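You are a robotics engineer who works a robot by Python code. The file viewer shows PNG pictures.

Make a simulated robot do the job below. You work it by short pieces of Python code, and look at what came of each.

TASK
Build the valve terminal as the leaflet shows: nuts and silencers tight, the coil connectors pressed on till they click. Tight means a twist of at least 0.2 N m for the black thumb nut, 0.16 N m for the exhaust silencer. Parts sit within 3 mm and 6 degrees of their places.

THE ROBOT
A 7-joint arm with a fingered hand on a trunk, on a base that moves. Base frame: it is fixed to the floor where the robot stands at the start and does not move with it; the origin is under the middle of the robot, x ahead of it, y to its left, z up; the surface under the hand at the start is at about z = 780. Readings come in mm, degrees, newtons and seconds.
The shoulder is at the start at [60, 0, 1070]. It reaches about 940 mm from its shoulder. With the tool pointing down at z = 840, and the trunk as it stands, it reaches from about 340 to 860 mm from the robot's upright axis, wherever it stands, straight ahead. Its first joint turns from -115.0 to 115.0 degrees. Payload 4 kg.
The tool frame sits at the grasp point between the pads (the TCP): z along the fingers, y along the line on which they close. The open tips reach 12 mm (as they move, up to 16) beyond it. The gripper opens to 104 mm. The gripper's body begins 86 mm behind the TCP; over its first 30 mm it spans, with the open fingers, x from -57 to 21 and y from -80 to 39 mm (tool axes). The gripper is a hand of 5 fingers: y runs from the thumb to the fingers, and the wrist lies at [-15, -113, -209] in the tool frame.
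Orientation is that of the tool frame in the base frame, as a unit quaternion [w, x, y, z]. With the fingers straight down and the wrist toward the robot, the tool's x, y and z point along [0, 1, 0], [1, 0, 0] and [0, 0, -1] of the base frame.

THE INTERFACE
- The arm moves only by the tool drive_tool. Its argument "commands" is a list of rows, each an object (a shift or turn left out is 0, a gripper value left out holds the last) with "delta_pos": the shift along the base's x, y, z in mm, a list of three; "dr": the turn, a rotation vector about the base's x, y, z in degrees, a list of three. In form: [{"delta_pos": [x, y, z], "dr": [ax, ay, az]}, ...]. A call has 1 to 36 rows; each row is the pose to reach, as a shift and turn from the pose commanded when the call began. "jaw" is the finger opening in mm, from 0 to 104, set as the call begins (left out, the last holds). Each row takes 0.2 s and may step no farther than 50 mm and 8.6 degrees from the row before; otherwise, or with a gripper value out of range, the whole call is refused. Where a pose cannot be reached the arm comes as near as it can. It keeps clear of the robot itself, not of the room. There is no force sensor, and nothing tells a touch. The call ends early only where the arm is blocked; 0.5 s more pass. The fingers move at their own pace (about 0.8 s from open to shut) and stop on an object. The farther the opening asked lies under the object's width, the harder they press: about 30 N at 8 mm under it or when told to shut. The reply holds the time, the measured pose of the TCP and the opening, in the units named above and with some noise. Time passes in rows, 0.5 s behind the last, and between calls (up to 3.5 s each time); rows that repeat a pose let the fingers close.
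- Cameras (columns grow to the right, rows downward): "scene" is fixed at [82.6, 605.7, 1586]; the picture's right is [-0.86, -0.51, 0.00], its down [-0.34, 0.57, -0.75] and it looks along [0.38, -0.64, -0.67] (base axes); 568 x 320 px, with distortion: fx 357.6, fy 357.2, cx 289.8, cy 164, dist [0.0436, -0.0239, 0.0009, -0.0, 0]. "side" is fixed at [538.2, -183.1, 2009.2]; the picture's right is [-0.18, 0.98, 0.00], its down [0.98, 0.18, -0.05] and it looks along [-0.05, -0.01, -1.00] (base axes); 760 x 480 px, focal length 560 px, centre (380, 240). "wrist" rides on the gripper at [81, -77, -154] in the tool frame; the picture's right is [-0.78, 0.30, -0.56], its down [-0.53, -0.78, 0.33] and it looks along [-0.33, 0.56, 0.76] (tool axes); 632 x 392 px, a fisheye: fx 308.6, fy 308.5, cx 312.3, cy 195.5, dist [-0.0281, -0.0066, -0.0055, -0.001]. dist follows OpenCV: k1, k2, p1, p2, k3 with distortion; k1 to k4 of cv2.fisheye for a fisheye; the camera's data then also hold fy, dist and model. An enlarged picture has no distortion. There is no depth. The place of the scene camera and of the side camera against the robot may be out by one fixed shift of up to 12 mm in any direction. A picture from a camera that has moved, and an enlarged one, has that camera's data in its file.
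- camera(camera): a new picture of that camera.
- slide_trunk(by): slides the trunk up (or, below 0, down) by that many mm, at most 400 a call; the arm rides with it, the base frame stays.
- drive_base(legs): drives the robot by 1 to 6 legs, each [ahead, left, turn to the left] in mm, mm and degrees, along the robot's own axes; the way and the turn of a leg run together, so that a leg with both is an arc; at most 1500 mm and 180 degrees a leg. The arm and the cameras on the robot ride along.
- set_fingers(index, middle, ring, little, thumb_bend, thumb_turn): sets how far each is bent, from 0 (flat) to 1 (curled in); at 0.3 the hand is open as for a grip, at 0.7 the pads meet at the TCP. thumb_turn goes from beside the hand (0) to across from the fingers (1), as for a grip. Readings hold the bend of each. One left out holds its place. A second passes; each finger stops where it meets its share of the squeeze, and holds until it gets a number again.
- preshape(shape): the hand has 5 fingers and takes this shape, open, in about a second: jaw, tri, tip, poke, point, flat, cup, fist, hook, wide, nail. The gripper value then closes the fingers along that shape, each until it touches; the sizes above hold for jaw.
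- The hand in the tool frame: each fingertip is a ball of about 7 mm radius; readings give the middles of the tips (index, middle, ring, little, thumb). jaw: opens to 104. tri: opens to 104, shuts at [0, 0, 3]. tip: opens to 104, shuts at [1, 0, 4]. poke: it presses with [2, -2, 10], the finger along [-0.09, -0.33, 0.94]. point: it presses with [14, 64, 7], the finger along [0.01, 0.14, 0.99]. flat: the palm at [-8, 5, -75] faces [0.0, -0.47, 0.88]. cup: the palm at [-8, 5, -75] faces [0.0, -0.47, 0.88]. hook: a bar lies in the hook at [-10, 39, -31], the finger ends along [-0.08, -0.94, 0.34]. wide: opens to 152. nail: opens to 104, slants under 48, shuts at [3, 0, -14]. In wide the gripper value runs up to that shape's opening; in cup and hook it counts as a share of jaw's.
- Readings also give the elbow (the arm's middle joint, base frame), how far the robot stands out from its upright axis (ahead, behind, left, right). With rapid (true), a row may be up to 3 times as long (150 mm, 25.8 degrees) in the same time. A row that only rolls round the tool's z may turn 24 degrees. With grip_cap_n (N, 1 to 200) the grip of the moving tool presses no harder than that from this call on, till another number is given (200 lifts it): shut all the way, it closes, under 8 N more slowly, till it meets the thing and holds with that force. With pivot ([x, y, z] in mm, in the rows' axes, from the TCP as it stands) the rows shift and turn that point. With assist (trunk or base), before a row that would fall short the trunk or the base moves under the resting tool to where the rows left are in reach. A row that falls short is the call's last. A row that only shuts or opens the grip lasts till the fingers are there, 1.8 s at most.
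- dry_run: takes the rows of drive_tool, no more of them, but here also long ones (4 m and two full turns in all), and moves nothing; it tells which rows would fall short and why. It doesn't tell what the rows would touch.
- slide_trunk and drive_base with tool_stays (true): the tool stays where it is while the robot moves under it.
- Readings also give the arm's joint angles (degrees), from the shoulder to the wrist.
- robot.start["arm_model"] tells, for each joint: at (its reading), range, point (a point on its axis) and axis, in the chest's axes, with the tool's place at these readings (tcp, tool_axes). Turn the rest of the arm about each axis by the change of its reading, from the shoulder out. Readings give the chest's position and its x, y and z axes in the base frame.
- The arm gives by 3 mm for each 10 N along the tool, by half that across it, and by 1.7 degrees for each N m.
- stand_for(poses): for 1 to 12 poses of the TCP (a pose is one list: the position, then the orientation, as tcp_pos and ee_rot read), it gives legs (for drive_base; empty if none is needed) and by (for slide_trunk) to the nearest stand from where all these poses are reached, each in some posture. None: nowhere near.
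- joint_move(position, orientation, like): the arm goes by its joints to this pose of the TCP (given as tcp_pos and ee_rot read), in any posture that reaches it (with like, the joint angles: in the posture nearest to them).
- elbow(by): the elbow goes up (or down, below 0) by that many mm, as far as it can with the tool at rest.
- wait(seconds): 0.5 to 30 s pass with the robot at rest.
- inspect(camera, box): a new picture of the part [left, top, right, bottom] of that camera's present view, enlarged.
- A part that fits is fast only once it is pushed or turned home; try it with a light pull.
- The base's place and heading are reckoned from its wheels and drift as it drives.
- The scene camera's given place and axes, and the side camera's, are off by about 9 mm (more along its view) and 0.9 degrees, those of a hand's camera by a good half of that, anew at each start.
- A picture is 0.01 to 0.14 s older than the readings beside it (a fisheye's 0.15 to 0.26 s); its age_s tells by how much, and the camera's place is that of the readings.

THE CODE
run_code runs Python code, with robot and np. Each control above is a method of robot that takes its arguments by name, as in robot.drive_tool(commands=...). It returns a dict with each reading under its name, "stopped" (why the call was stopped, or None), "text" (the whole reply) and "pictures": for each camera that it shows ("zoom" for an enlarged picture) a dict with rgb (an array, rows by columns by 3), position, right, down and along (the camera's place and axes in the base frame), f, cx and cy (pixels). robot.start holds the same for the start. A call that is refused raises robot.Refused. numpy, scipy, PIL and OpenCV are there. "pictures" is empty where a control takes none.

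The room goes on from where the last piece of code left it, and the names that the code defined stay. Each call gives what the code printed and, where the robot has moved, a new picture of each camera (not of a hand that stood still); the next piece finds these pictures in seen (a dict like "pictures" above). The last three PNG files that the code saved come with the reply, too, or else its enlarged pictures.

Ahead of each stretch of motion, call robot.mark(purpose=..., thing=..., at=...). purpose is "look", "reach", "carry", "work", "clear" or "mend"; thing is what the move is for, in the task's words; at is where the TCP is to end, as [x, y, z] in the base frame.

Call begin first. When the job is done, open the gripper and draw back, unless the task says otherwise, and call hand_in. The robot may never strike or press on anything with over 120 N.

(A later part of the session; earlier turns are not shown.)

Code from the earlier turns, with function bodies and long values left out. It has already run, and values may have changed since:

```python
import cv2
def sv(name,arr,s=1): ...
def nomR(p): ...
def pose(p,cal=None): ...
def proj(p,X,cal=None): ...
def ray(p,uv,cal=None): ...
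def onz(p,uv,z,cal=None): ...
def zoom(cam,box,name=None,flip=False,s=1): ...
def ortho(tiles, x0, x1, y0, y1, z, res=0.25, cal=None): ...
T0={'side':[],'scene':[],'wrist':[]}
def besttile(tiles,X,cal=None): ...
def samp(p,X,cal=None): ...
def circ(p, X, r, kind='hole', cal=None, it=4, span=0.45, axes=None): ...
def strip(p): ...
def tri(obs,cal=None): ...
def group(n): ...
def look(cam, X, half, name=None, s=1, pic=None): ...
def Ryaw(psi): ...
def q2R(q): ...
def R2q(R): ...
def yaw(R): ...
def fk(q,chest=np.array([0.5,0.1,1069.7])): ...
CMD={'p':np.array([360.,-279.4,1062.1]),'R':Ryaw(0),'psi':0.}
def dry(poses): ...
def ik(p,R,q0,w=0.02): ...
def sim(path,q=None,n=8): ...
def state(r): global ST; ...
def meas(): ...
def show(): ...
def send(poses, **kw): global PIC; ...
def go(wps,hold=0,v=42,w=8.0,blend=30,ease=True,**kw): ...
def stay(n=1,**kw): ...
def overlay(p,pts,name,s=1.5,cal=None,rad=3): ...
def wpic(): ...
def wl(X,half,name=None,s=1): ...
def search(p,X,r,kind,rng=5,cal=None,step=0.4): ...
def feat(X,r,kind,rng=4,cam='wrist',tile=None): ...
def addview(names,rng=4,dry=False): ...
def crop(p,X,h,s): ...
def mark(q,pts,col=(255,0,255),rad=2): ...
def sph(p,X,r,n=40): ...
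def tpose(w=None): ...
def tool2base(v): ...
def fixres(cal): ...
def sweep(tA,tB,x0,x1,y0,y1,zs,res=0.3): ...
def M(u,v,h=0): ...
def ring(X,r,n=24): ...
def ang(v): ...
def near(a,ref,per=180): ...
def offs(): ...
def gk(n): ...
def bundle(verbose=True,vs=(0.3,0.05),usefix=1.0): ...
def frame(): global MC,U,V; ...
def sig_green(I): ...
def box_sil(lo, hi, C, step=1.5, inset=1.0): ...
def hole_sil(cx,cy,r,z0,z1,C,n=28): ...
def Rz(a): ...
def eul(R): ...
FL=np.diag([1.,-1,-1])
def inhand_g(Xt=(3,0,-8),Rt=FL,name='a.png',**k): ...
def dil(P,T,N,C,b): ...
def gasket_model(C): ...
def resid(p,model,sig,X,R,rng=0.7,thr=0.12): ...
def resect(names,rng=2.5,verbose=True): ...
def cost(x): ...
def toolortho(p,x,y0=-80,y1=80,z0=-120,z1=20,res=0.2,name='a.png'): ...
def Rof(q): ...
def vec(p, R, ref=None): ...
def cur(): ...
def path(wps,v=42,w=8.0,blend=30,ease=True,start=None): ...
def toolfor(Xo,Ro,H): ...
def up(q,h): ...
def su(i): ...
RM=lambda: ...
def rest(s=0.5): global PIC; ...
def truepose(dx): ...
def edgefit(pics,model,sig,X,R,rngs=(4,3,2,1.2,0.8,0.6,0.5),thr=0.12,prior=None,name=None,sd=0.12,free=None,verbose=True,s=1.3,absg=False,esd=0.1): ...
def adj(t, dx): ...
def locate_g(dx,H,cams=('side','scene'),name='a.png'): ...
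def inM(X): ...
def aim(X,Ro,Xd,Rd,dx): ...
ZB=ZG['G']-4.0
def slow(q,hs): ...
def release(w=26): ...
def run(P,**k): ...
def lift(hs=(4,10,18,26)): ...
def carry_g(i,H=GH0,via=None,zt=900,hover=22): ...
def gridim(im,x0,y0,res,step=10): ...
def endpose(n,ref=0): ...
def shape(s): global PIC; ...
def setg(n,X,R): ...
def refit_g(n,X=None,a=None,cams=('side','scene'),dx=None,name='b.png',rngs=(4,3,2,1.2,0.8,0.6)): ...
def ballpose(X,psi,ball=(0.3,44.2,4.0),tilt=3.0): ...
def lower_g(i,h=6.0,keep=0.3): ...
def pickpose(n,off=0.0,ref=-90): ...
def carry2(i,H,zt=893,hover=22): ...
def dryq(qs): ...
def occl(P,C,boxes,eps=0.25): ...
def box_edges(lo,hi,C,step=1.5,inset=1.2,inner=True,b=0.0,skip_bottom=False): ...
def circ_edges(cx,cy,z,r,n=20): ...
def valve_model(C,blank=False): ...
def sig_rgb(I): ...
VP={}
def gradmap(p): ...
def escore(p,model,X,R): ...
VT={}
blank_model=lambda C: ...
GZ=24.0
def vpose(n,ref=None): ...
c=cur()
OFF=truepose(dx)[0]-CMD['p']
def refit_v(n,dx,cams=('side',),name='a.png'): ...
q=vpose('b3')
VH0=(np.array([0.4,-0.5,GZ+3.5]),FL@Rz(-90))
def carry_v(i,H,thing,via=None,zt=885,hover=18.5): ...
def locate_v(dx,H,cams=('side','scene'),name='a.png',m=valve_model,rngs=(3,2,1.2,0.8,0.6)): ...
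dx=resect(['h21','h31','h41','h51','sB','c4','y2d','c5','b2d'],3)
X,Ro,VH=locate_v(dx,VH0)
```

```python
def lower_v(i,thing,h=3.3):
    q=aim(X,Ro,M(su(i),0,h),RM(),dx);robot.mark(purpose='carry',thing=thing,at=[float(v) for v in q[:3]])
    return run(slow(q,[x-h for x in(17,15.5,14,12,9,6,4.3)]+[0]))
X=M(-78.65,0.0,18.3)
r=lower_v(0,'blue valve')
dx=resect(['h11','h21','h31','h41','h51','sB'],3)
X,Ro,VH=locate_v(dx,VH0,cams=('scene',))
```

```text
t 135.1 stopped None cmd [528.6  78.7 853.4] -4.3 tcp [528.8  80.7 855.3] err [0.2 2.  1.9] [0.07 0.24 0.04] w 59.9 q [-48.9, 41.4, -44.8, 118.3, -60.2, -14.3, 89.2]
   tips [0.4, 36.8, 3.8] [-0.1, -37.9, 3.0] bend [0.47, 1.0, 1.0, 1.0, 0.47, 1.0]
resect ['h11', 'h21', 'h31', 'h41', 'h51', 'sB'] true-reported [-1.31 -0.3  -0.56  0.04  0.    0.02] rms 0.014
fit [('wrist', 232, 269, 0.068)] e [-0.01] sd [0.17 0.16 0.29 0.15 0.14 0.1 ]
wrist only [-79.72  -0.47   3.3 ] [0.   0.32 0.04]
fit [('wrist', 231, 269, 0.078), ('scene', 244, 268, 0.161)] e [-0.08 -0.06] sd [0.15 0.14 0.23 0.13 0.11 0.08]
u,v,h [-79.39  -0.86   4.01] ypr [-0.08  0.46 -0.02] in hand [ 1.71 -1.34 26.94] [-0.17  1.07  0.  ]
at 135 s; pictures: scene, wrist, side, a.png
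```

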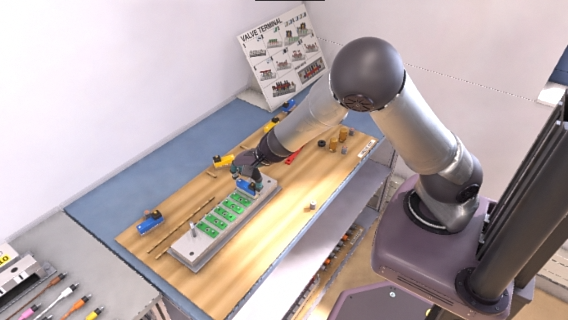

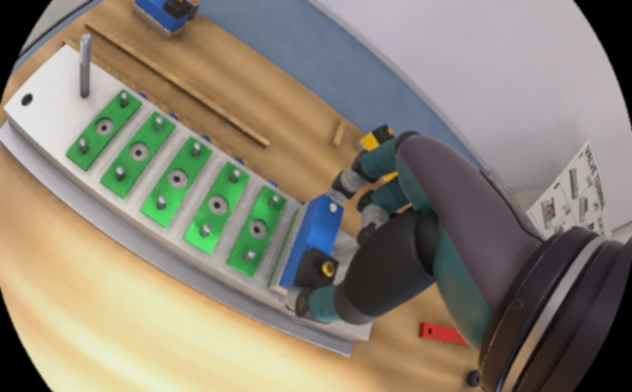

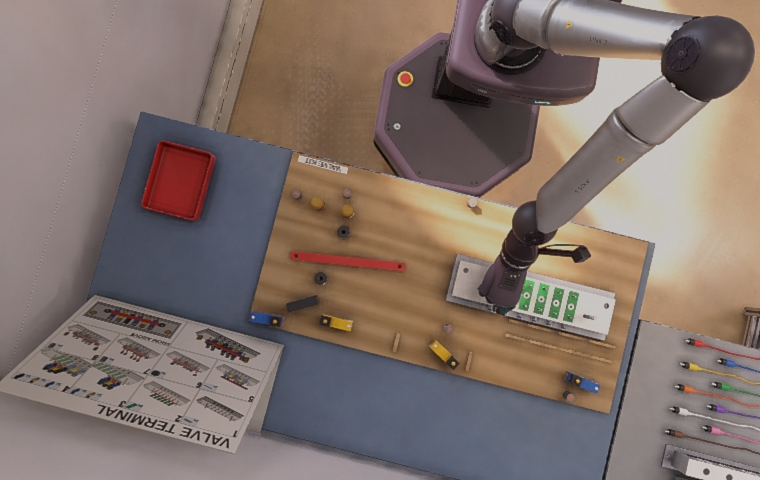

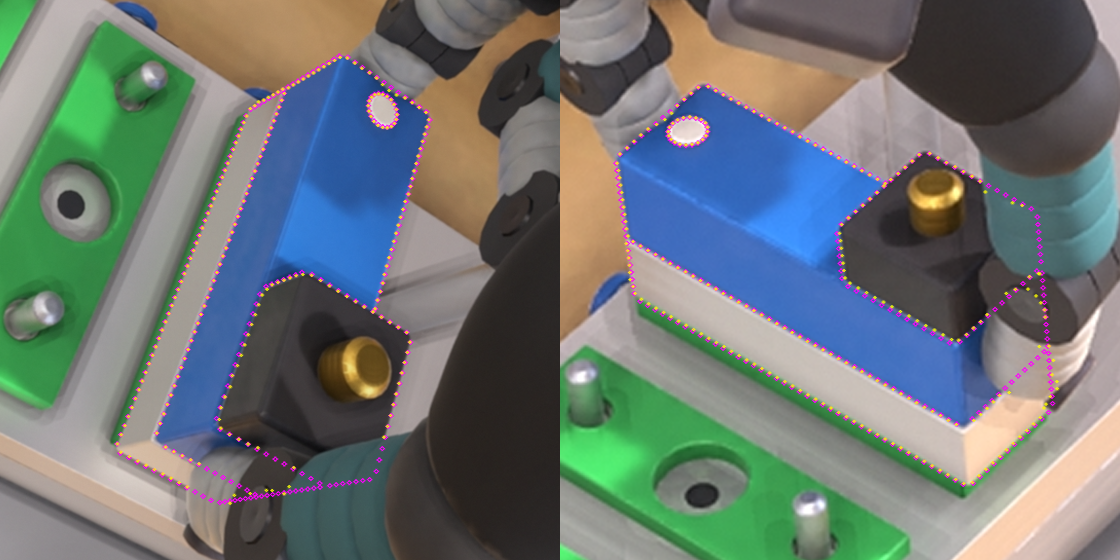

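```python
def fetch_v(n,thing,ref=None,via=None,hov=34,zt=915):
    q=vpose(n,ref);c=cur()
    wp=[up(c,zt-c[2])]+(via or [])+[up(q,zt-q[2]-15),up(q,hov)]
    rr=dryq(wp+[q]);assert 'every row is in reach' in rr['text']
    robot.mark(purpose='clear',thing=LAST[0],at=[float(v) for v in wp[0][:3]])
    stay(1,jaw=82)
    robot.mark(purpose='reach',thing=thing,at=[float(v) for v in q[:3]]);LAST[0]=thing
    run(path(wp,v=44,blend=35));return q
LAST=['blue valve']
q=fetch_v('y2','yellow valve')
dx=resect(['y2d','c4','y1d','sA','n2','n1','barB','h11','h21'],3);OFF=truepose(dx)[0]-CMD['p'];print('off',OFF,eul(truepose(dx)[1]@CMD['R'].T))
t=refit_v('y2',dx)
```

```text
every row is in reach

t 136.6 stopped None cmd [528.6  78.7 853.4] -4.3 tcp [528.8  80.6 854.9] err [0.2 1.9 1.5] [0.06 0.08 0.04] w 84.4 q [-49.0, 41.5, -45.0, 118.4, -59.9, -14.4, 89.0]
   tips [0.3, 48.0, 4.3] [0.4, -50.3, 2.4] bend [0.38, 0.93, 0.96, 0.97, 0.38, 0.98]
t 141.4 stopped None cmd [684.8  -4.9 847.6] -124.4 tcp [684.1  -4.  849.3] err [-0.7  0.9  1.7] [-0.15  0.29  0.07] w 84.4 q [-11.1, 78.3, -12.7, 25.7, -15.5, 101.0, 130.4]
   tips [0.3, 48.0, 4.3] [0.4, -50.3, 2.4] bend [0.38, 0.93, 0.95, 0.96, 0.38, 0.98]
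resect ['y2d', 'c4', 'y1d', 'n2', 'n1'] true-reported [ 0.69 -1.24  0.52  0.09 -0.2  -0.05] rms 0.064
off [-0.0994448  -0.13666837  0.9497919 ] [ 0.03  0.1  -0.13]
fit [('wrist', 256, 258, 0.089), ('side', 206, 207, 0.18), ('scene', 256, 256, 0.161), ('wrist', 258, 258, 0.468)] e [-0.02  0.09 -0.02 -0.14] sd [0.03 0.02 0.05]
y2 [-0.21  0.17  0.  ] [-124.26    0.      0.  ] [-124.37    0.      0.  ]
at 141 s; pictures: scene, wrist, side
```

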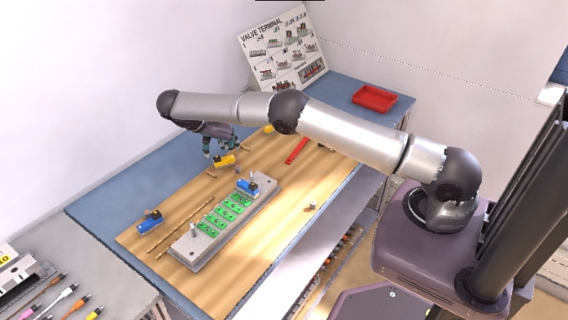

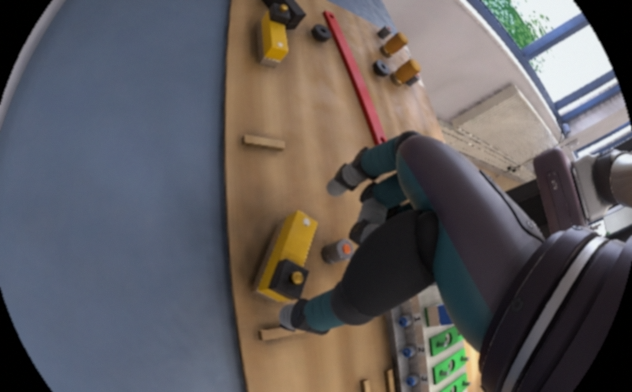

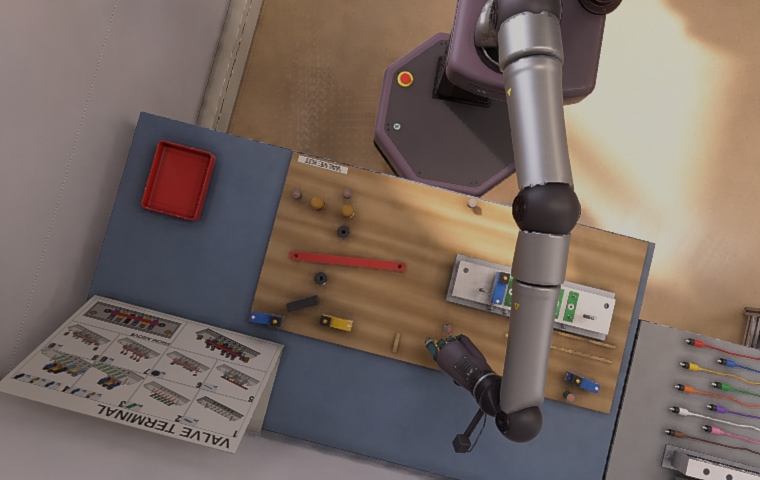

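```python
q=vpose('y2');q[:3]-=OFF*[1,1,0.6]
r=run(path([q],v=22))
r=stay(2,jaw=0,grip_cap_n=18)
VH1=(np.array([1.0,-0.7,27.5]),FL@Rz(-90))
c=cur();qq=vec(*toolfor(M(su(1),0,18.5),RM(),VH1))
r=carry_v(1,VH1,'yellow valve',via=[up(c,60),(c[0]-30,c[1]+30,912,c[3]+25,0,0),(qq[0],qq[1],918,*qq[3:])])
dx=resect(['h21','h31','h41','h51','sB'],3)
X,Ro,VH=locate_v(dx,VH1,cams=('scene',))
```

```text
t 142.8 stopped None cmd [684.7  -4.6 813.1] -124.3 tcp [684.8  -3.9 813. ] err [ 0.1  0.7 -0.1] [-0.19  0.18 -0.04] w 84.4 q [-11.0, 81.9, -12.6, 24.4, -15.1, 99.1, 131.6]
   tips [0.3, 48.0, 4.3] [0.4, -50.3, 2.4] bend [0.38, 0.93, 0.95, 0.96, 0.38, 0.98]
t 145.1 stopped None cmd [684.7  -4.6 813.1] -124.3 tcp [684.5  -4.  813. ] err [-0.2  0.6 -0.1] [-0.15  0.29 -0.04] w 61.1 q [-11.0, 81.8, -12.6, 24.6, -15.1, 98.9, 131.6]
   tips [-0.6, 36.1, 4.4] [0.2, -38.1, 3.1] bend [0.47, 0.99, 1.0, 1.0, 0.46, 1.0]
t 150.2 stopped None cmd [531.7 111.3 868.4] -4.4 tcp [532.  111.5 869.7] err [0.3 0.2 1.3] [-0.24  0.09  0.27] w 61.3 q [-43.0, 34.8, -31.8, 115.8, -72.7, -2.3, 99.0]
   tips [-0.6, 36.1, 4.4] [-1.4, -37.9, 2.4] bend [0.47, 1.0, 1.0, 1.0, 0.46, 1.0]
resect ['h21', 'h31', 'h41', 'h51', 'sB'] true-reported [-1.54  0.36 -1.52  0.34  0.02 -0.05] rms 0.023
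fit [('wrist', 232, 269, 0.064)] e [-0.02] sd [0.17 0.17 0.29 0.15 0.14 0.1 ]
wrist only [-49.46  -0.49  19.09] [ 0.79  1.   -0.5 ]
fit [('wrist', 231, 269, 0.07), ('scene', 244, 268, 0.107)] e [0.07 0.02] sd [0.15 0.15 0.23 0.14 0.11 0.08]
u,v,h [-49.91  -0.04  18.2 ] ypr [ 0.86  0.87 -0.61] in hand [-1.32 -0.7  27.58] [ 0.83  0.73 -0.63]
at 150 s; pictures: scene, wrist, side, a.png
```

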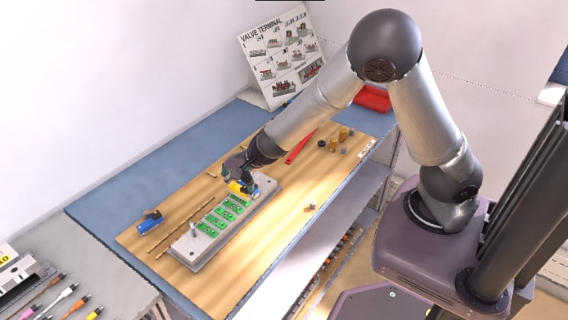

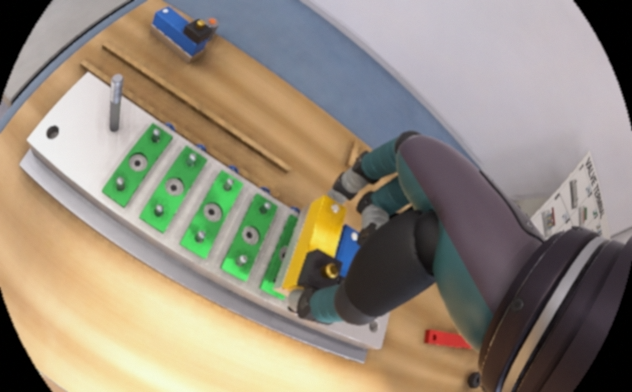

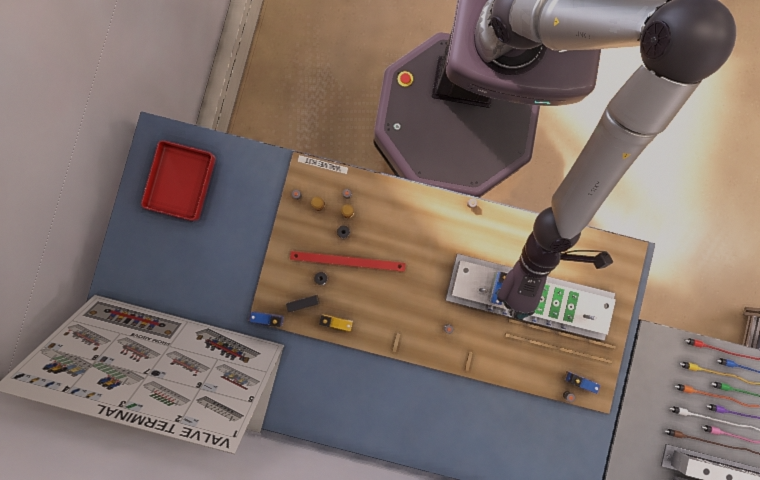

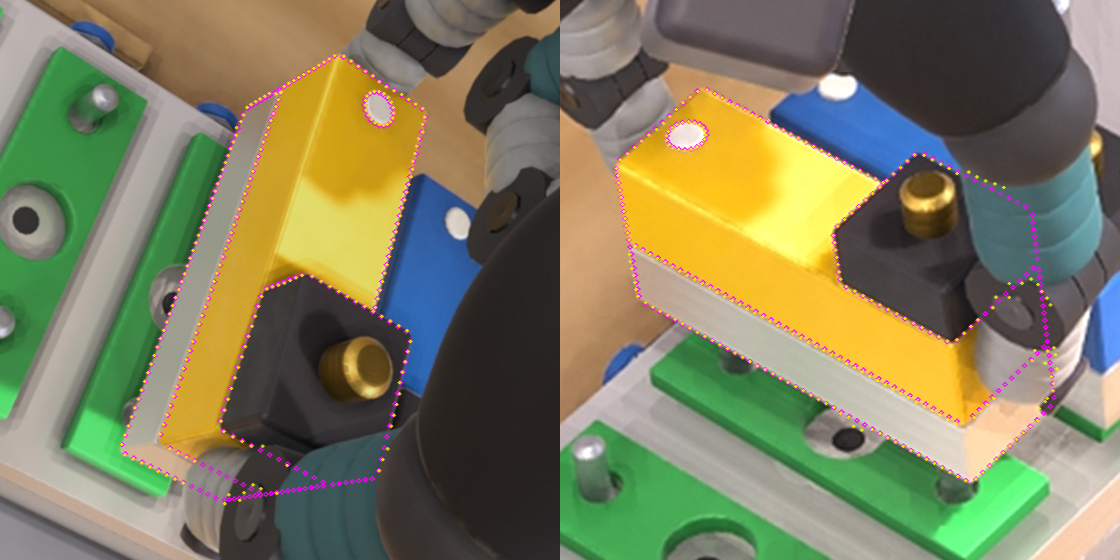

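```python
X=M(-49.7,-0.25,18.6)
r=lower_v(1,'yellow valve')
dx=resect(['h21','h31','h41','h51','sB'],3)
X,Ro,VH=locate_v(dx,VH,cams=('scene',))
```

```text
t 152.0 stopped None cmd [531.7 112.7 853.1] -5.3 tcp [531.6 113.5 854.3] err [-0.1  0.8  1.2] [ 0.07  0.08 -0.08] w 60.7 q [-52.2, 41.8, -43.2, 116.5, -62.2, -10.4, 96.0]
   tips [-0.6, 36.1, 4.4] [-1.4, -37.9, 2.4] bend [0.47, 1.0, 1.0, 1.0, 0.46, 1.0]
resect ['h21', 'h31', 'h41', 'h51', 'sB'] true-reported [-0.9  -0.23  0.55  0.08  0.01  0.13] rms 0.02
fit [('wrist', 232, 269, 0.057)] e [-0.] sd [0.17 0.17 0.29 0.16 0.14 0.1 ]
wrist only [-48.23  -0.12   4.91] [-0.14  0.12 -0.05]
fit [('wrist', 232, 269, 0.061), ('scene', 243, 268, 0.114)] e [ 0.13 -0.02] sd [0.16 0.16 0.27 0.14 0.12 0.08]
u,v,h [-48.93   0.54   3.57] ypr [-0.03 -0.09 -0.12] in hand [-1.6  -0.55 27.93] [ 0.76  0.62 -0.81]
at 152 s; pictures: scene, wrist, side, a.png
```

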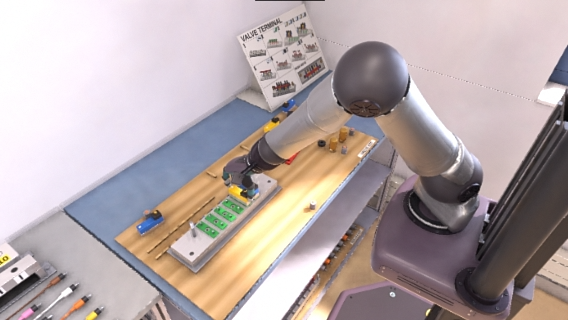

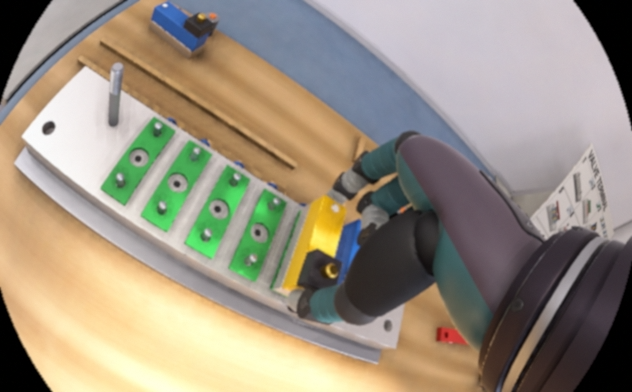

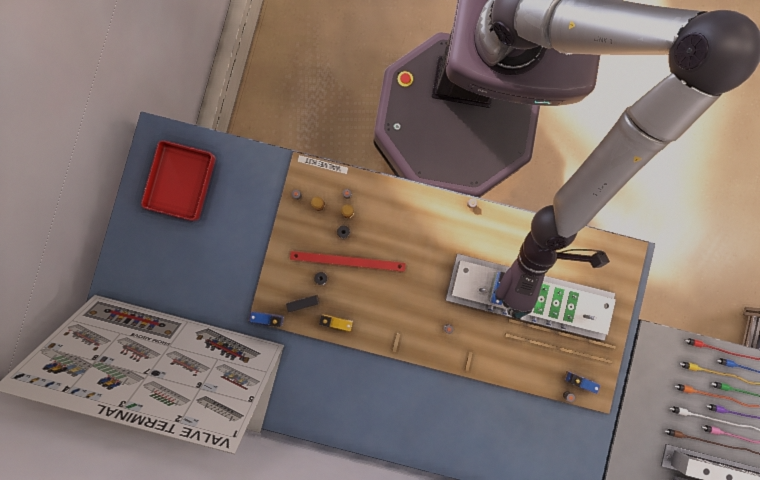

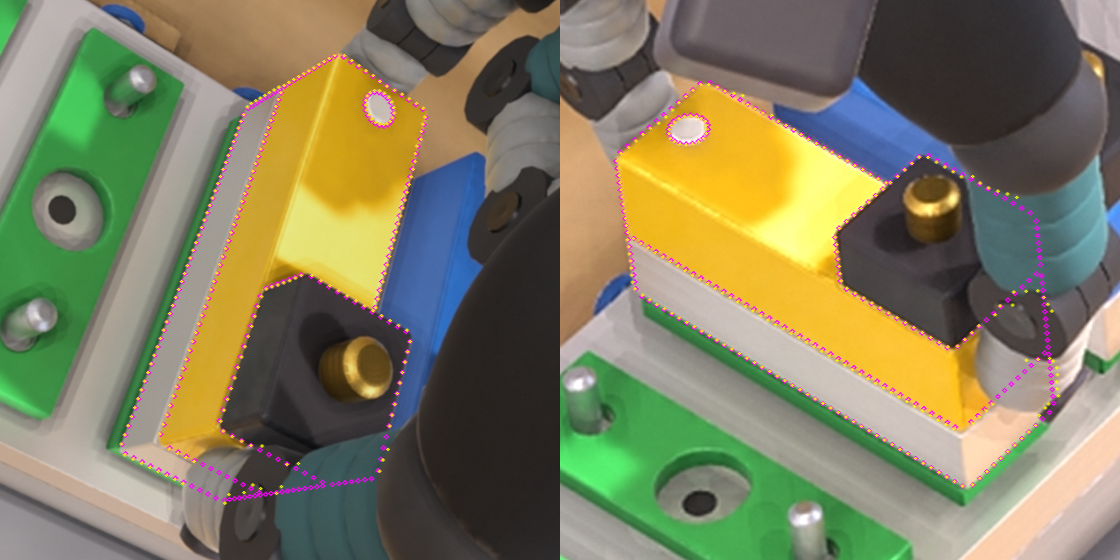

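```python
def fetch_v(n,thing,ref=None,via=None,zt=915,off=(0,0,0.2)):
    q=vpose(n,ref);q[:3]-=off;c=cur()
    wp=[up(c,zt-c[2])]+(via or [])+[up(q,zt-q[2]-15),up(q,30),q]
    rr=dryq(wp);assert 'every row is in reach' in rr['text']
    robot.mark(purpose='clear',thing=LAST[0],at=[float(v) for v in wp[0][:3]])
    stay(1,jaw=82)
    robot.mark(purpose='reach',thing=thing,at=[float(v) for v in q[:3]]);LAST[0]=thing
    run(path(wp,v=44,blend=35));return q
def check_v(n,name='a.png'):
    p,R=tpose();p=CMD['p'].copy();X,Ro=VP[n];m=blank_model if n=='k' else valve_model
    t=adj(wl(X+[0,0,22],48),np.r_[p-tpose()[0],0,0,0]);X2,R2=edgefit([t],m,sig_rgb,X,Ro,thr=0.05,rngs=(3,2,1.2,0.8,0.6),name=name)
    H=((X2-p)@R,R.T@R2);print('in hand',H[0].round(2),eul((FL@Rz(-90)).T@H[1]));return H
q=fetch_v('b2','blue valve')
H=check_v('b2')
```

```text
every row is in reach

t 153.5 stopped None cmd [531.7 112.7 853.1] -5.3 tcp [531.5 113.3 854.4] err [-0.2  0.6  1.3] [-0.01  0.    0.  ] w 85.3 q [-52.2, 41.8, -43.2, 116.5, -62.3, -10.4, 96.0]
   tips [0.0, 47.8, 4.4] [0.4, -49.0, 3.2] bend [0.38, 0.93, 0.95, 0.96, 0.37, 0.99]
t 157.4 stopped None cmd [694.8 294.5 813.4] 77.5 tcp [695.2 295.6 815.4] err [0.4 1.1 2. ] [-0.23  0.03  0.02] w 85.3 q [4.4, 86.9, 71.5, 43.4, -45.3, 53.6, -52.5]
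   tips [0.0, 47.8, 4.4] [0.4, -49.0, 3.2] bend [0.38, 0.93, 0.95, 0.96, 0.37, 0.99]
fit [('wrist', 250, 269, 0.076)] e [-0.04] sd [0.18 0.13 0.27 0.14 0.16 0.1 ]
in hand [-0.12 -1.92 28.38] [-0.21  0.14 -0.7 ]
at 157 s; pictures: scene, wrist, side, a.png
```

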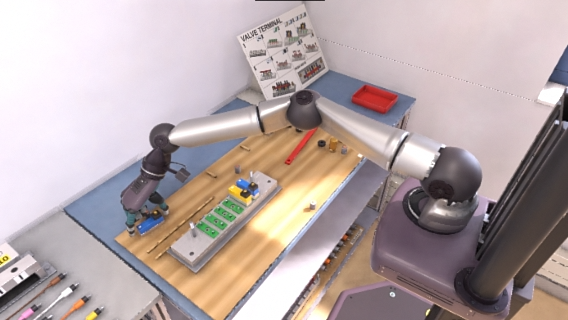

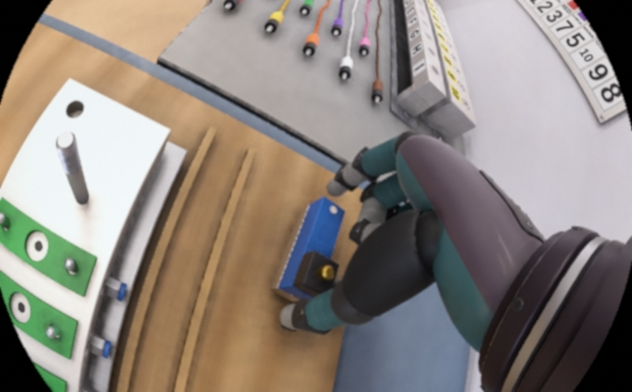

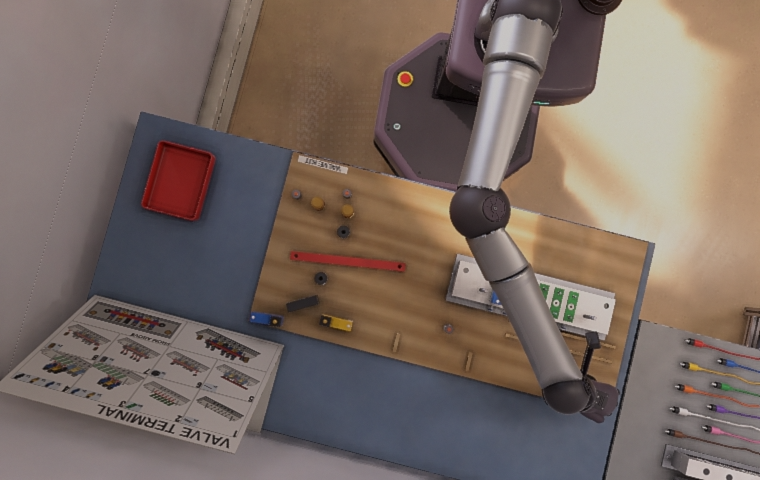

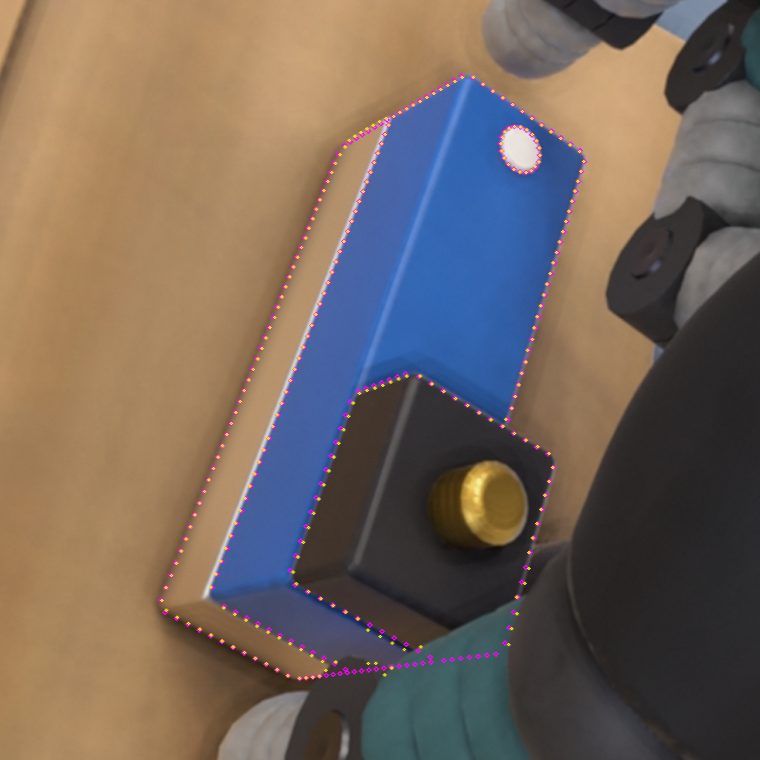

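```python
def grip_carry_v(i,thing,H,m=valve_model,feats=None):
    global dx,X,Ro,VH
    stay(2,jaw=0,grip_cap_n=18)
    H1=(np.array([H[0][0],-0.7,H[0][2]]),FL@Rz(-90))
    c=cur();qq=vec(*toolfor(M(su(i),0,18.5),RM(),H1))
    mid=c+(qq-c)*0.2;mid[2]=914
    carry_v(i,H1,thing,via=[up(c,65),mid,(qq[0],qq[1],920,*qq[3:])])
    dx=resect(feats or [f'h{j}1' for j in range(i+1,6)]+['sB'],3)
    X,Ro,VH=locate_v(dx,H1,cams=('scene',),m=m)
grip_carry_v(2,'blue valve',H)
```

```text
t 159.8 stopped None cmd [694.8 294.5 813.4] 77.5 tcp [695.6 296.2 814.5] err [0.8 1.7 1.1] [-0.23  0.03  0.02] w 60.2 q [4.3, 87.0, 71.5, 43.3, -45.3, 53.6, -52.5]
   tips [0.1, 35.5, 4.2] [0.1, -39.1, 3.4] bend [0.47, 0.99, 1.0, 1.0, 0.46, 1.0]
t 163.5 stopped None cmd [534.3 144.3 869.3] -4.4 tcp [534.  145.7 869.5] err [-0.3  1.4  0.2] [-0.24  0.09 -0.05] w 59.5 q [-21.0, 31.8, 0.0, 113.2, -86.9, 15.1, 107.6]
   tips [0.1, 35.5, 4.2] [0.1, -39.1, 3.4] bend [0.47, 1.0, 1.0, 1.0, 0.47, 1.0]
resect ['h31', 'h41', 'h51', 'sB'] true-reported [-1.14 -1.22 -0.36  0.01  0.01  0.1 ] rms 0.018
fit [('wrist', 225, 269, 0.056)] e [0.01] sd [0.17 0.17 0.29 0.16 0.14 0.1 ]
wrist only [-15.97  -0.98  20.23] [-0.26  0.45 -0.49]
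fit [('wrist', 226, 269, 0.081), ('scene', 246, 268, 0.203)] e [0.07 0.1 ] sd [0.19 0.17 0.29 0.14 0.13 0.09]
u,v,h [-16.41  -0.46  19.21] ypr [-0.18  0.31 -0.4 ] in hand [-0.43 -1.04 28.  ] [-0.26  0.18 -0.29]
at 164 s; pictures: scene, wrist, side, a.png
```

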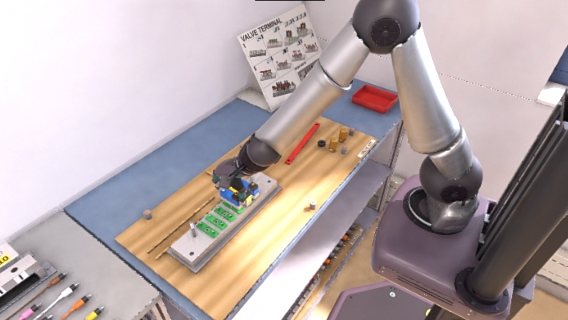

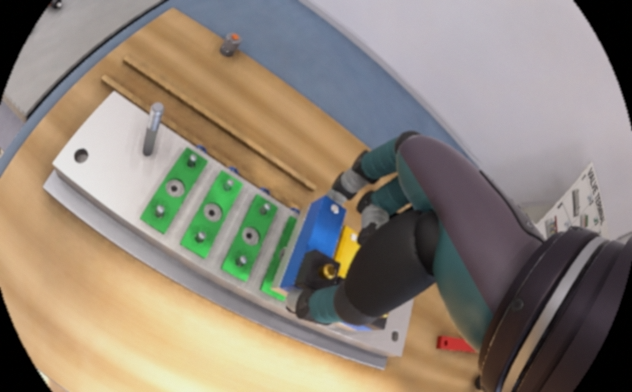

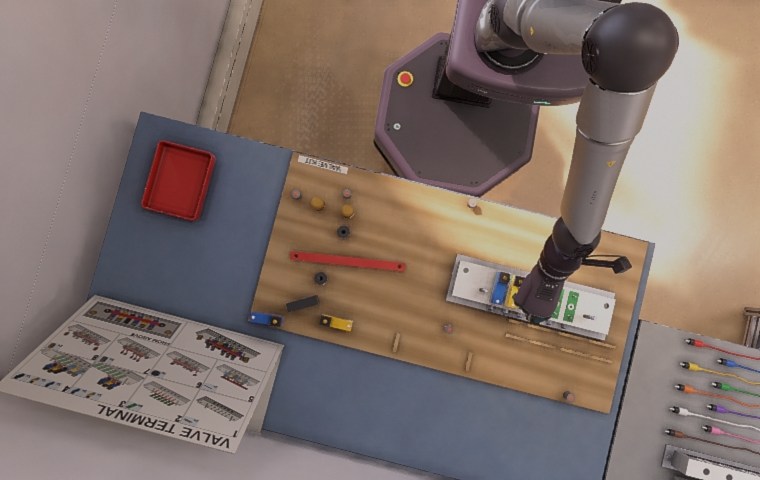

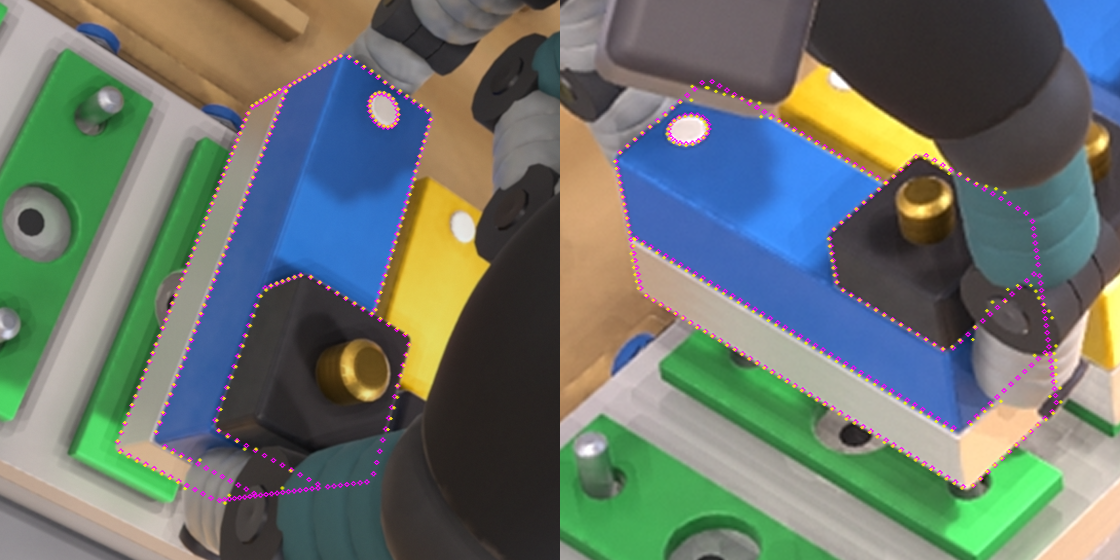

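```python
X=M(-16.2,-0.7,19.6)
r=lower_v(2,'blue valve')
dx=resect(['h31','h41','h51','sB'],3)
X,Ro,VH=locate_v(dx,VH,cams=('scene',))
```

```text
t 165.6 stopped None cmd [534.8 144.2 853. ] -4.2 tcp [535.1 146.2 855.9] err [0.3 2.  2.9] [-0.3   0.09 -0.07] w 59.5 q [-21.8, 34.2, -1.0, 113.5, -98.1, 14.7, 119.5]
   tips [0.1, 35.5, 4.2] [0.1, -39.1, 3.4] bend [0.47, 1.0, 1.0, 1.0, 0.47, 1.0]
resect ['h31', 'h41', 'h51', 'sB'] true-reported [-1.94 -0.65 -0.37  0.05  0.01  0.02] rms 0.026
fit [('wrist', 225, 269, 0.057)] e [-0.02] sd [0.18 0.17 0.3  0.15 0.14 0.1 ]
wrist only [-15.76  -0.44   3.69] [-0.29  0.08 -0.22]
fit [('wrist', 225, 269, 0.063), ('scene', 244, 268, 0.152)] e [-0.02 -0.1 ] sd [0.15 0.14 0.23 0.14 0.11 0.08]
u,v,h [-15.78  -0.45   3.68] ypr [-0.28  0.11 -0.22] in hand [ 0.01 -1.61 26.93] [-0.3   0.38 -0.39]
at 166 s; pictures: scene, wrist, side, a.png
```

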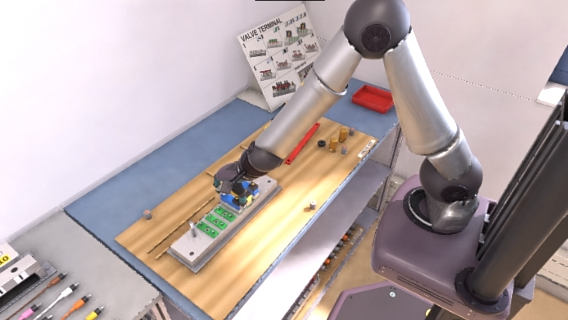

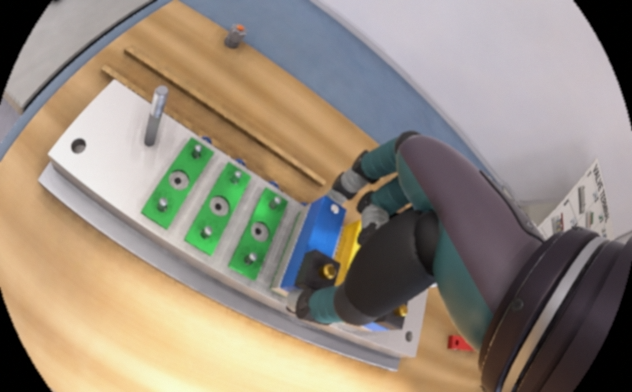

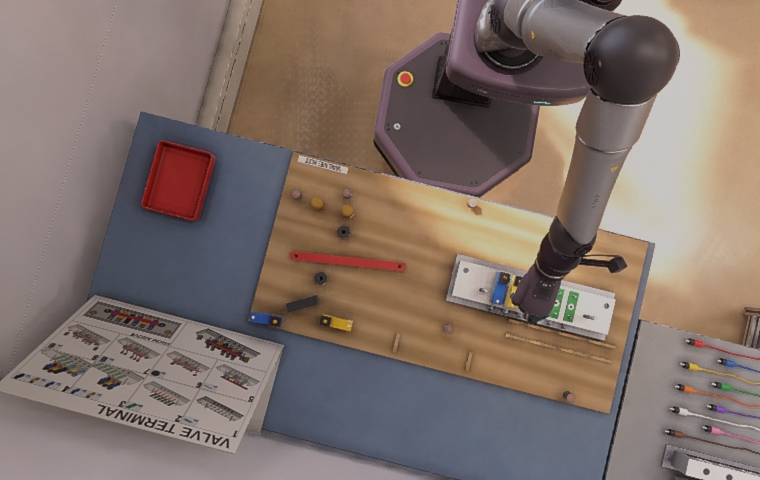

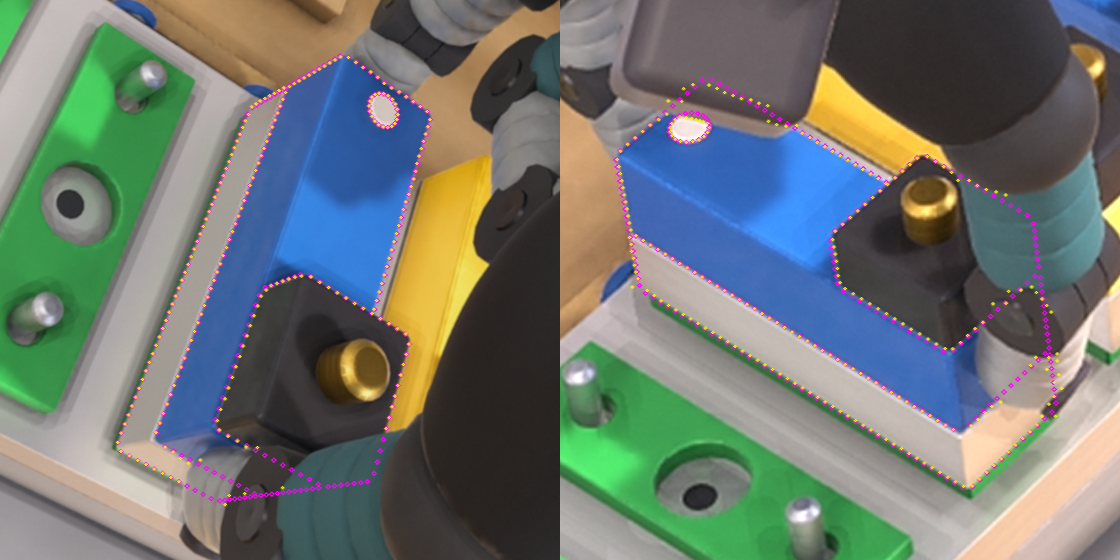

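```python
def tri2(px):
    ob=[]
    for cam,uv in px.items():
        p=dict(robot.start['pictures'][cam],cam=cam)
        if cam=='scene':
            xy=cv2.undistortPoints(np.array([[uv]],float),np.array([[p['f'],0,p['cx']],[0,p['fy'],p['cy']],[0,0,1]]),p['dist'])[0,0];p=dict(p,model=None,fy=p['f']);uv=xy*p['f']+[p['cx'],p['cy']]
        ob.append(dict(p=p,uv=np.array(uv,float)))
    return tri(ob)
for n,px in dict(bl=dict(side=(284,344),scene=(272,112)),br=dict(side=(95,294),scene=(329,69)),tl=dict(side=(234,452),scene=(236,36)),tr=dict(side=(0,390),scene=(304,3))).items(): print(n,tri2(px).round(0))
def fetch_v(n,thing,ref=None,via=None,zt=915,off=(0,0,0.2),w=82):
    q=vpose(n,ref);q[:3]-=off;c=cur()
    wp=[up(c,zt-c[2])]+(via or [])+[up(q,zt-q[2]-15),up(q,30),q]
    rr=dryq(wp);assert 'every row is in reach' in rr['text']
    robot.mark(purpose='clear',thing=LAST[0],at=[float(v) for v in wp[0][:3]])
    stay(1,jaw=w)
    robot.mark(purpose='reach',thing=thing,at=[float(v) for v in q[:3]]);LAST[0]=thing
    run(path(wp,v=44,blend=35));return q
q=fetch_v('k','black blanking block',ref=-65,w=75,via=[(590,-60,925,-30,0,0)])
VP['k']=(VP['k'][0],Rz(-64.9))
H=check_v('k');b=wl(tool2base([0,25,0]),50,'b.png',1.2)
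```

```text
bl [ 725. -344.  784.]
br [ 687. -760.  792.]
tl [ 877. -358. 1045.]
tr [ 834. -760. 1053.]
every row is in reach

t 167.1 stopped None cmd [534.8 144.2 853. ] -4.2 tcp [535.3 146.4 855.6] err [0.5 2.2 2.6] [-0.3   0.09 -0.07] w 76.7 q [-21.8, 34.2, -1.0, 113.5, -98.2, 14.7, 119.6]
   tips [0.3, 44.9, 3.8] [-0.5, -45.8, 2.7] bend [0.4, 0.93, 0.96, 0.97, 0.41, 0.99]
t 172.0 stopped None cmd [ 630.7 -318.   813.4] -64.9 tcp [ 631.4 -316.5  815.3] err [0.7 1.5 1.9] [-0.14  0.09  0.08] w 76.6 q [19.8, 57.2, -5.7, 75.2, -47.2, 27.3, 81.8]
   tips [0.3, 44.9, 3.8] [-0.5, -45.8, 2.7] bend [0.4, 0.93, 0.95, 0.96, 0.41, 0.99]
fit [('wrist', 131, 148, 0.03)] e [0.03] sd [0.2  0.56 0.75 0.41 0.36 0.22]
in hand [-0.94  1.99 31.49] [-0.32  0.74  1.9 ]
at 172 s; pictures: scene, wrist, side, a.png, b.png
```

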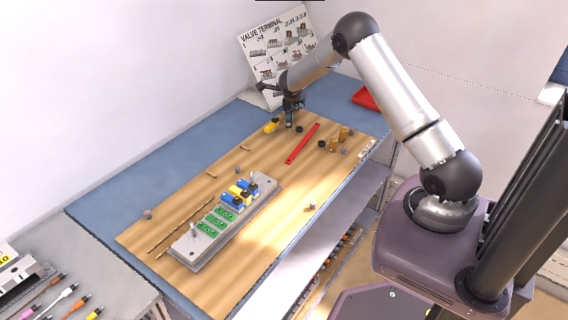

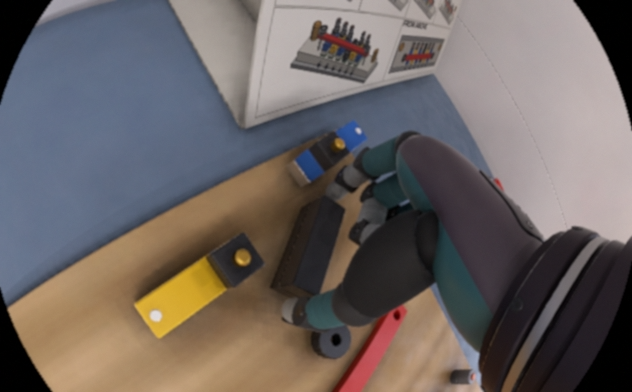

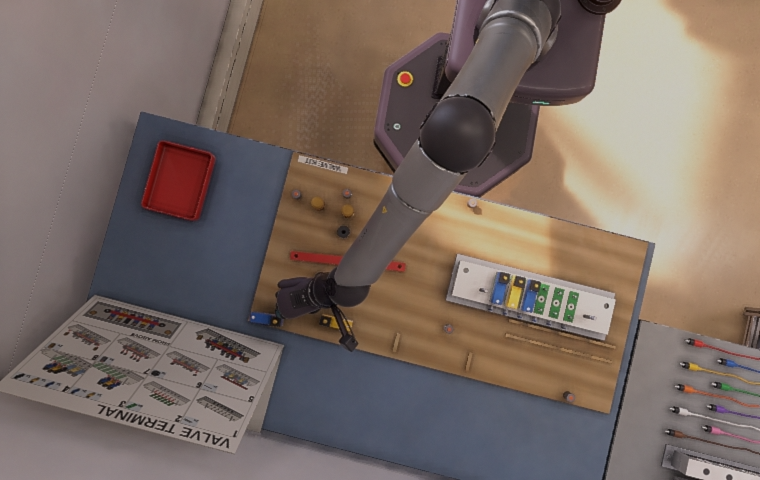

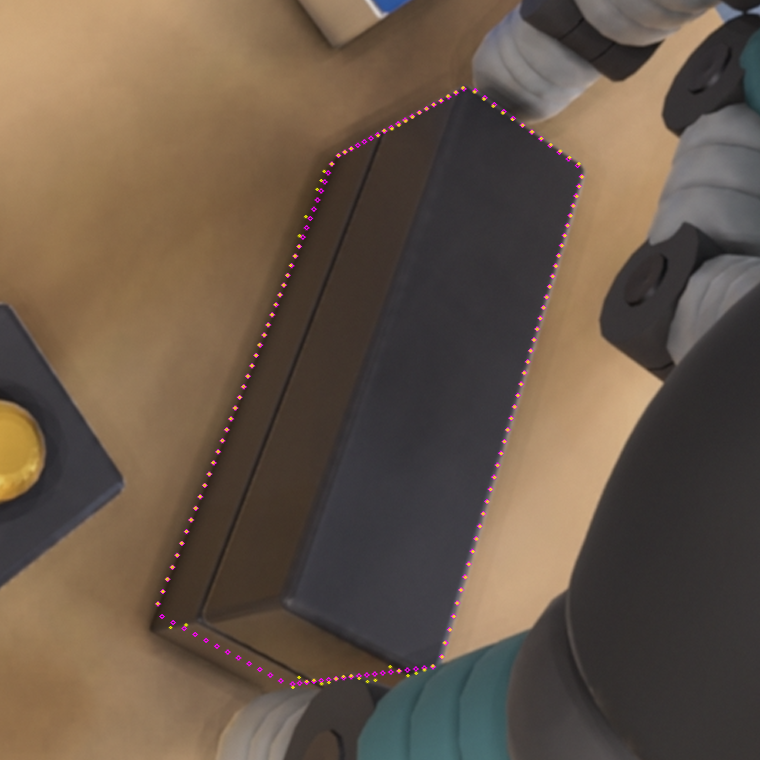

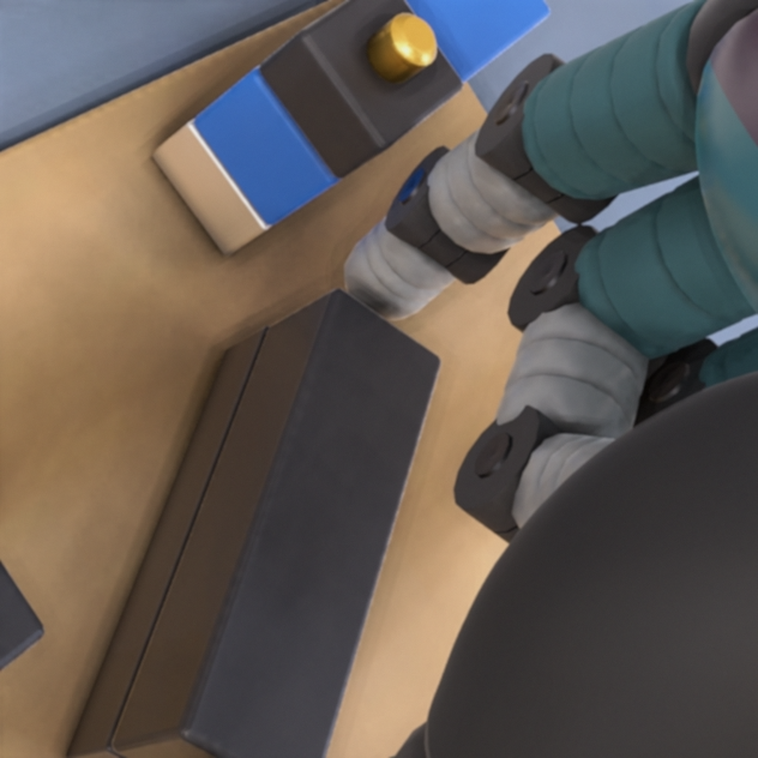

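```python
grip_carry_v(3,'black blanking block',(np.array([0.2,-0.6,27.6]),None),m=blank_model)
```

```text
t 173.9 stopped None cmd [ 630.7 -318.   813.4] -64.9 tcp [ 631.3 -316.5  815.2] err [0.6 1.5 1.8] [-0.14  0.09  0.08] w 59.3 q [19.8, 57.2, -5.7, 75.2, -47.2, 27.3, 81.8]
   tips [-0.4, 37.4, 4.7] [0.3, -37.9, 2.5] bend [0.47, 0.99, 1.0, 1.0, 0.47, 1.0]
t 179.1 stopped None cmd [536.7 175.9 868.5] -4.4 tcp [536.5 178.3 870. ] err [-0.2  2.4  1.5] [-0.08  0.08 -0.38] w 59.1 q [-24.9, 33.3, 0.4, 110.4, -80.5, 17.9, 104.6]
   tips [-0.4, 35.6, 4.3] [0.3, -37.9, 2.5] bend [0.47, 1.0, 1.0, 1.0, 0.47, 1.0]
resect ['h41', 'h51', 'sB'] true-reported [-1.42  1.33 -1.51  0.02  0.01 -0.01] rms 0.018
fit [('wrist', 129, 148, 0.084)] e [-0.] sd [0.33 0.39 0.66 0.38 0.56 0.28]
wrist only [18.24 -0.65 18.29] [-1.2   1.92  1.91]
fit [('wrist', 125, 148, 0.06), ('scene', 127, 148, 0.281)] e [-0.1  -0.14] sd [0.23 0.26 0.42 0.28 0.46 0.22]
u,v,h [17.23 -0.51 18.8 ] ypr [-0.08 -0.13 -0.76] in hand [ 0.18 -1.02 27.28] [ 0.17 -0.18 -0.66]
at 179 s; pictures: scene, wrist, side, a.png
```

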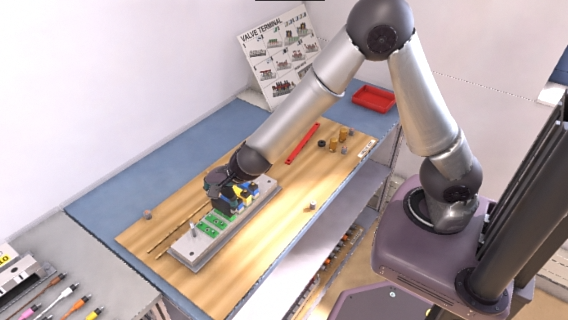

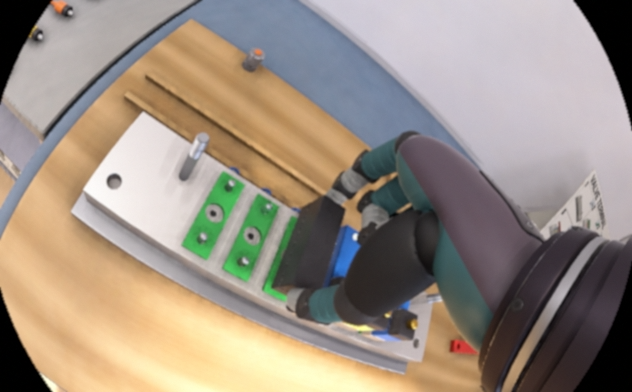

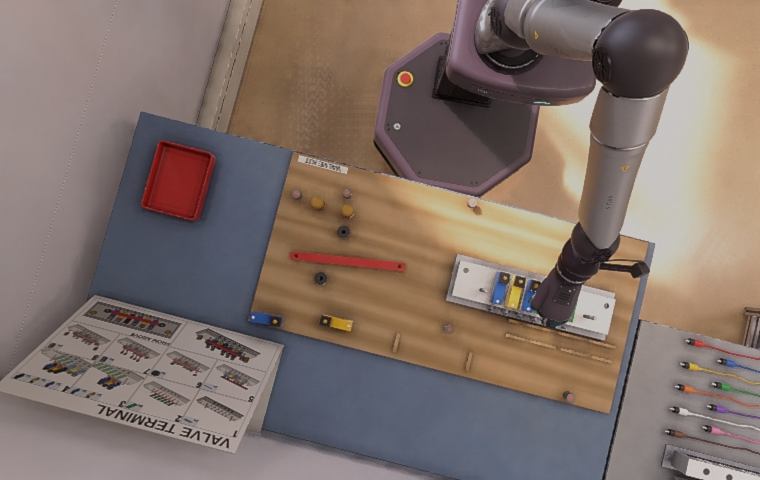

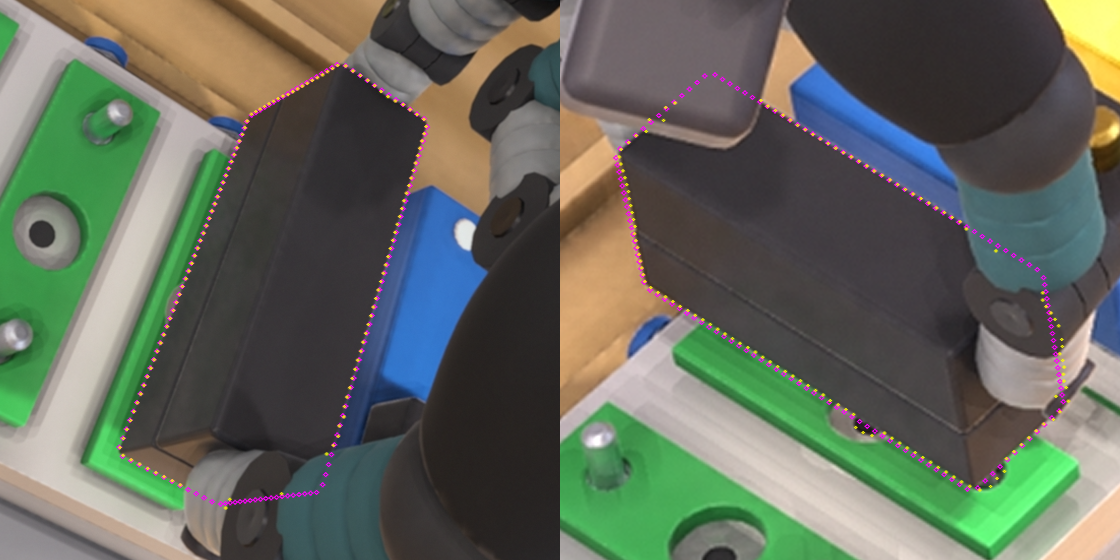

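```python
r=lower_v(3,'black blanking block')
dx=resect(['h41','h51','sB'],3)
X,Ro,VH=locate_v(dx,VH,cams=('scene',),m=blank_model)
```

```text
t 181.2 stopped None cmd [537.1 174.2 853. ] -4.3 tcp [538.1 175.5 854.8] err [1.  1.3 1.8] [-0.12 -0.1   0.19] w 59.1 q [-26.6, 35.4, -2.5, 110.8, -89.0, 15.2, 113.8]
   tips [-0.4, 35.6, 4.3] [0.3, -37.9, 2.5] bend [0.47, 1.0, 1.0, 1.0, 0.47, 1.0]
resect ['h41', 'h51', 'sB'] true-reported [-0.1   1.66 -0.67 -0.   -0.    0.06] rms 0.02
fit [('wrist', 125, 148, 0.025)] e [-0.08] sd [0.32 0.37 0.62 0.31 0.56 0.26]
wrist only [15.36  0.69  3.48] [ 0.63 -0.8   0.41]
fit [('wrist', 127, 148, 0.016), ('scene', 124, 148, 0.054)] e [-0.1  -0.19] sd [0.23 0.26 0.42 0.28 0.48 0.23]
u,v,h [15.58  0.36  4.03] ypr [0.24 0.03 0.22] in hand [ 0.51 -1.28 27.01] [-0.    0.07 -0.36]
at 181 s; pictures: scene, wrist, side, a.png
```

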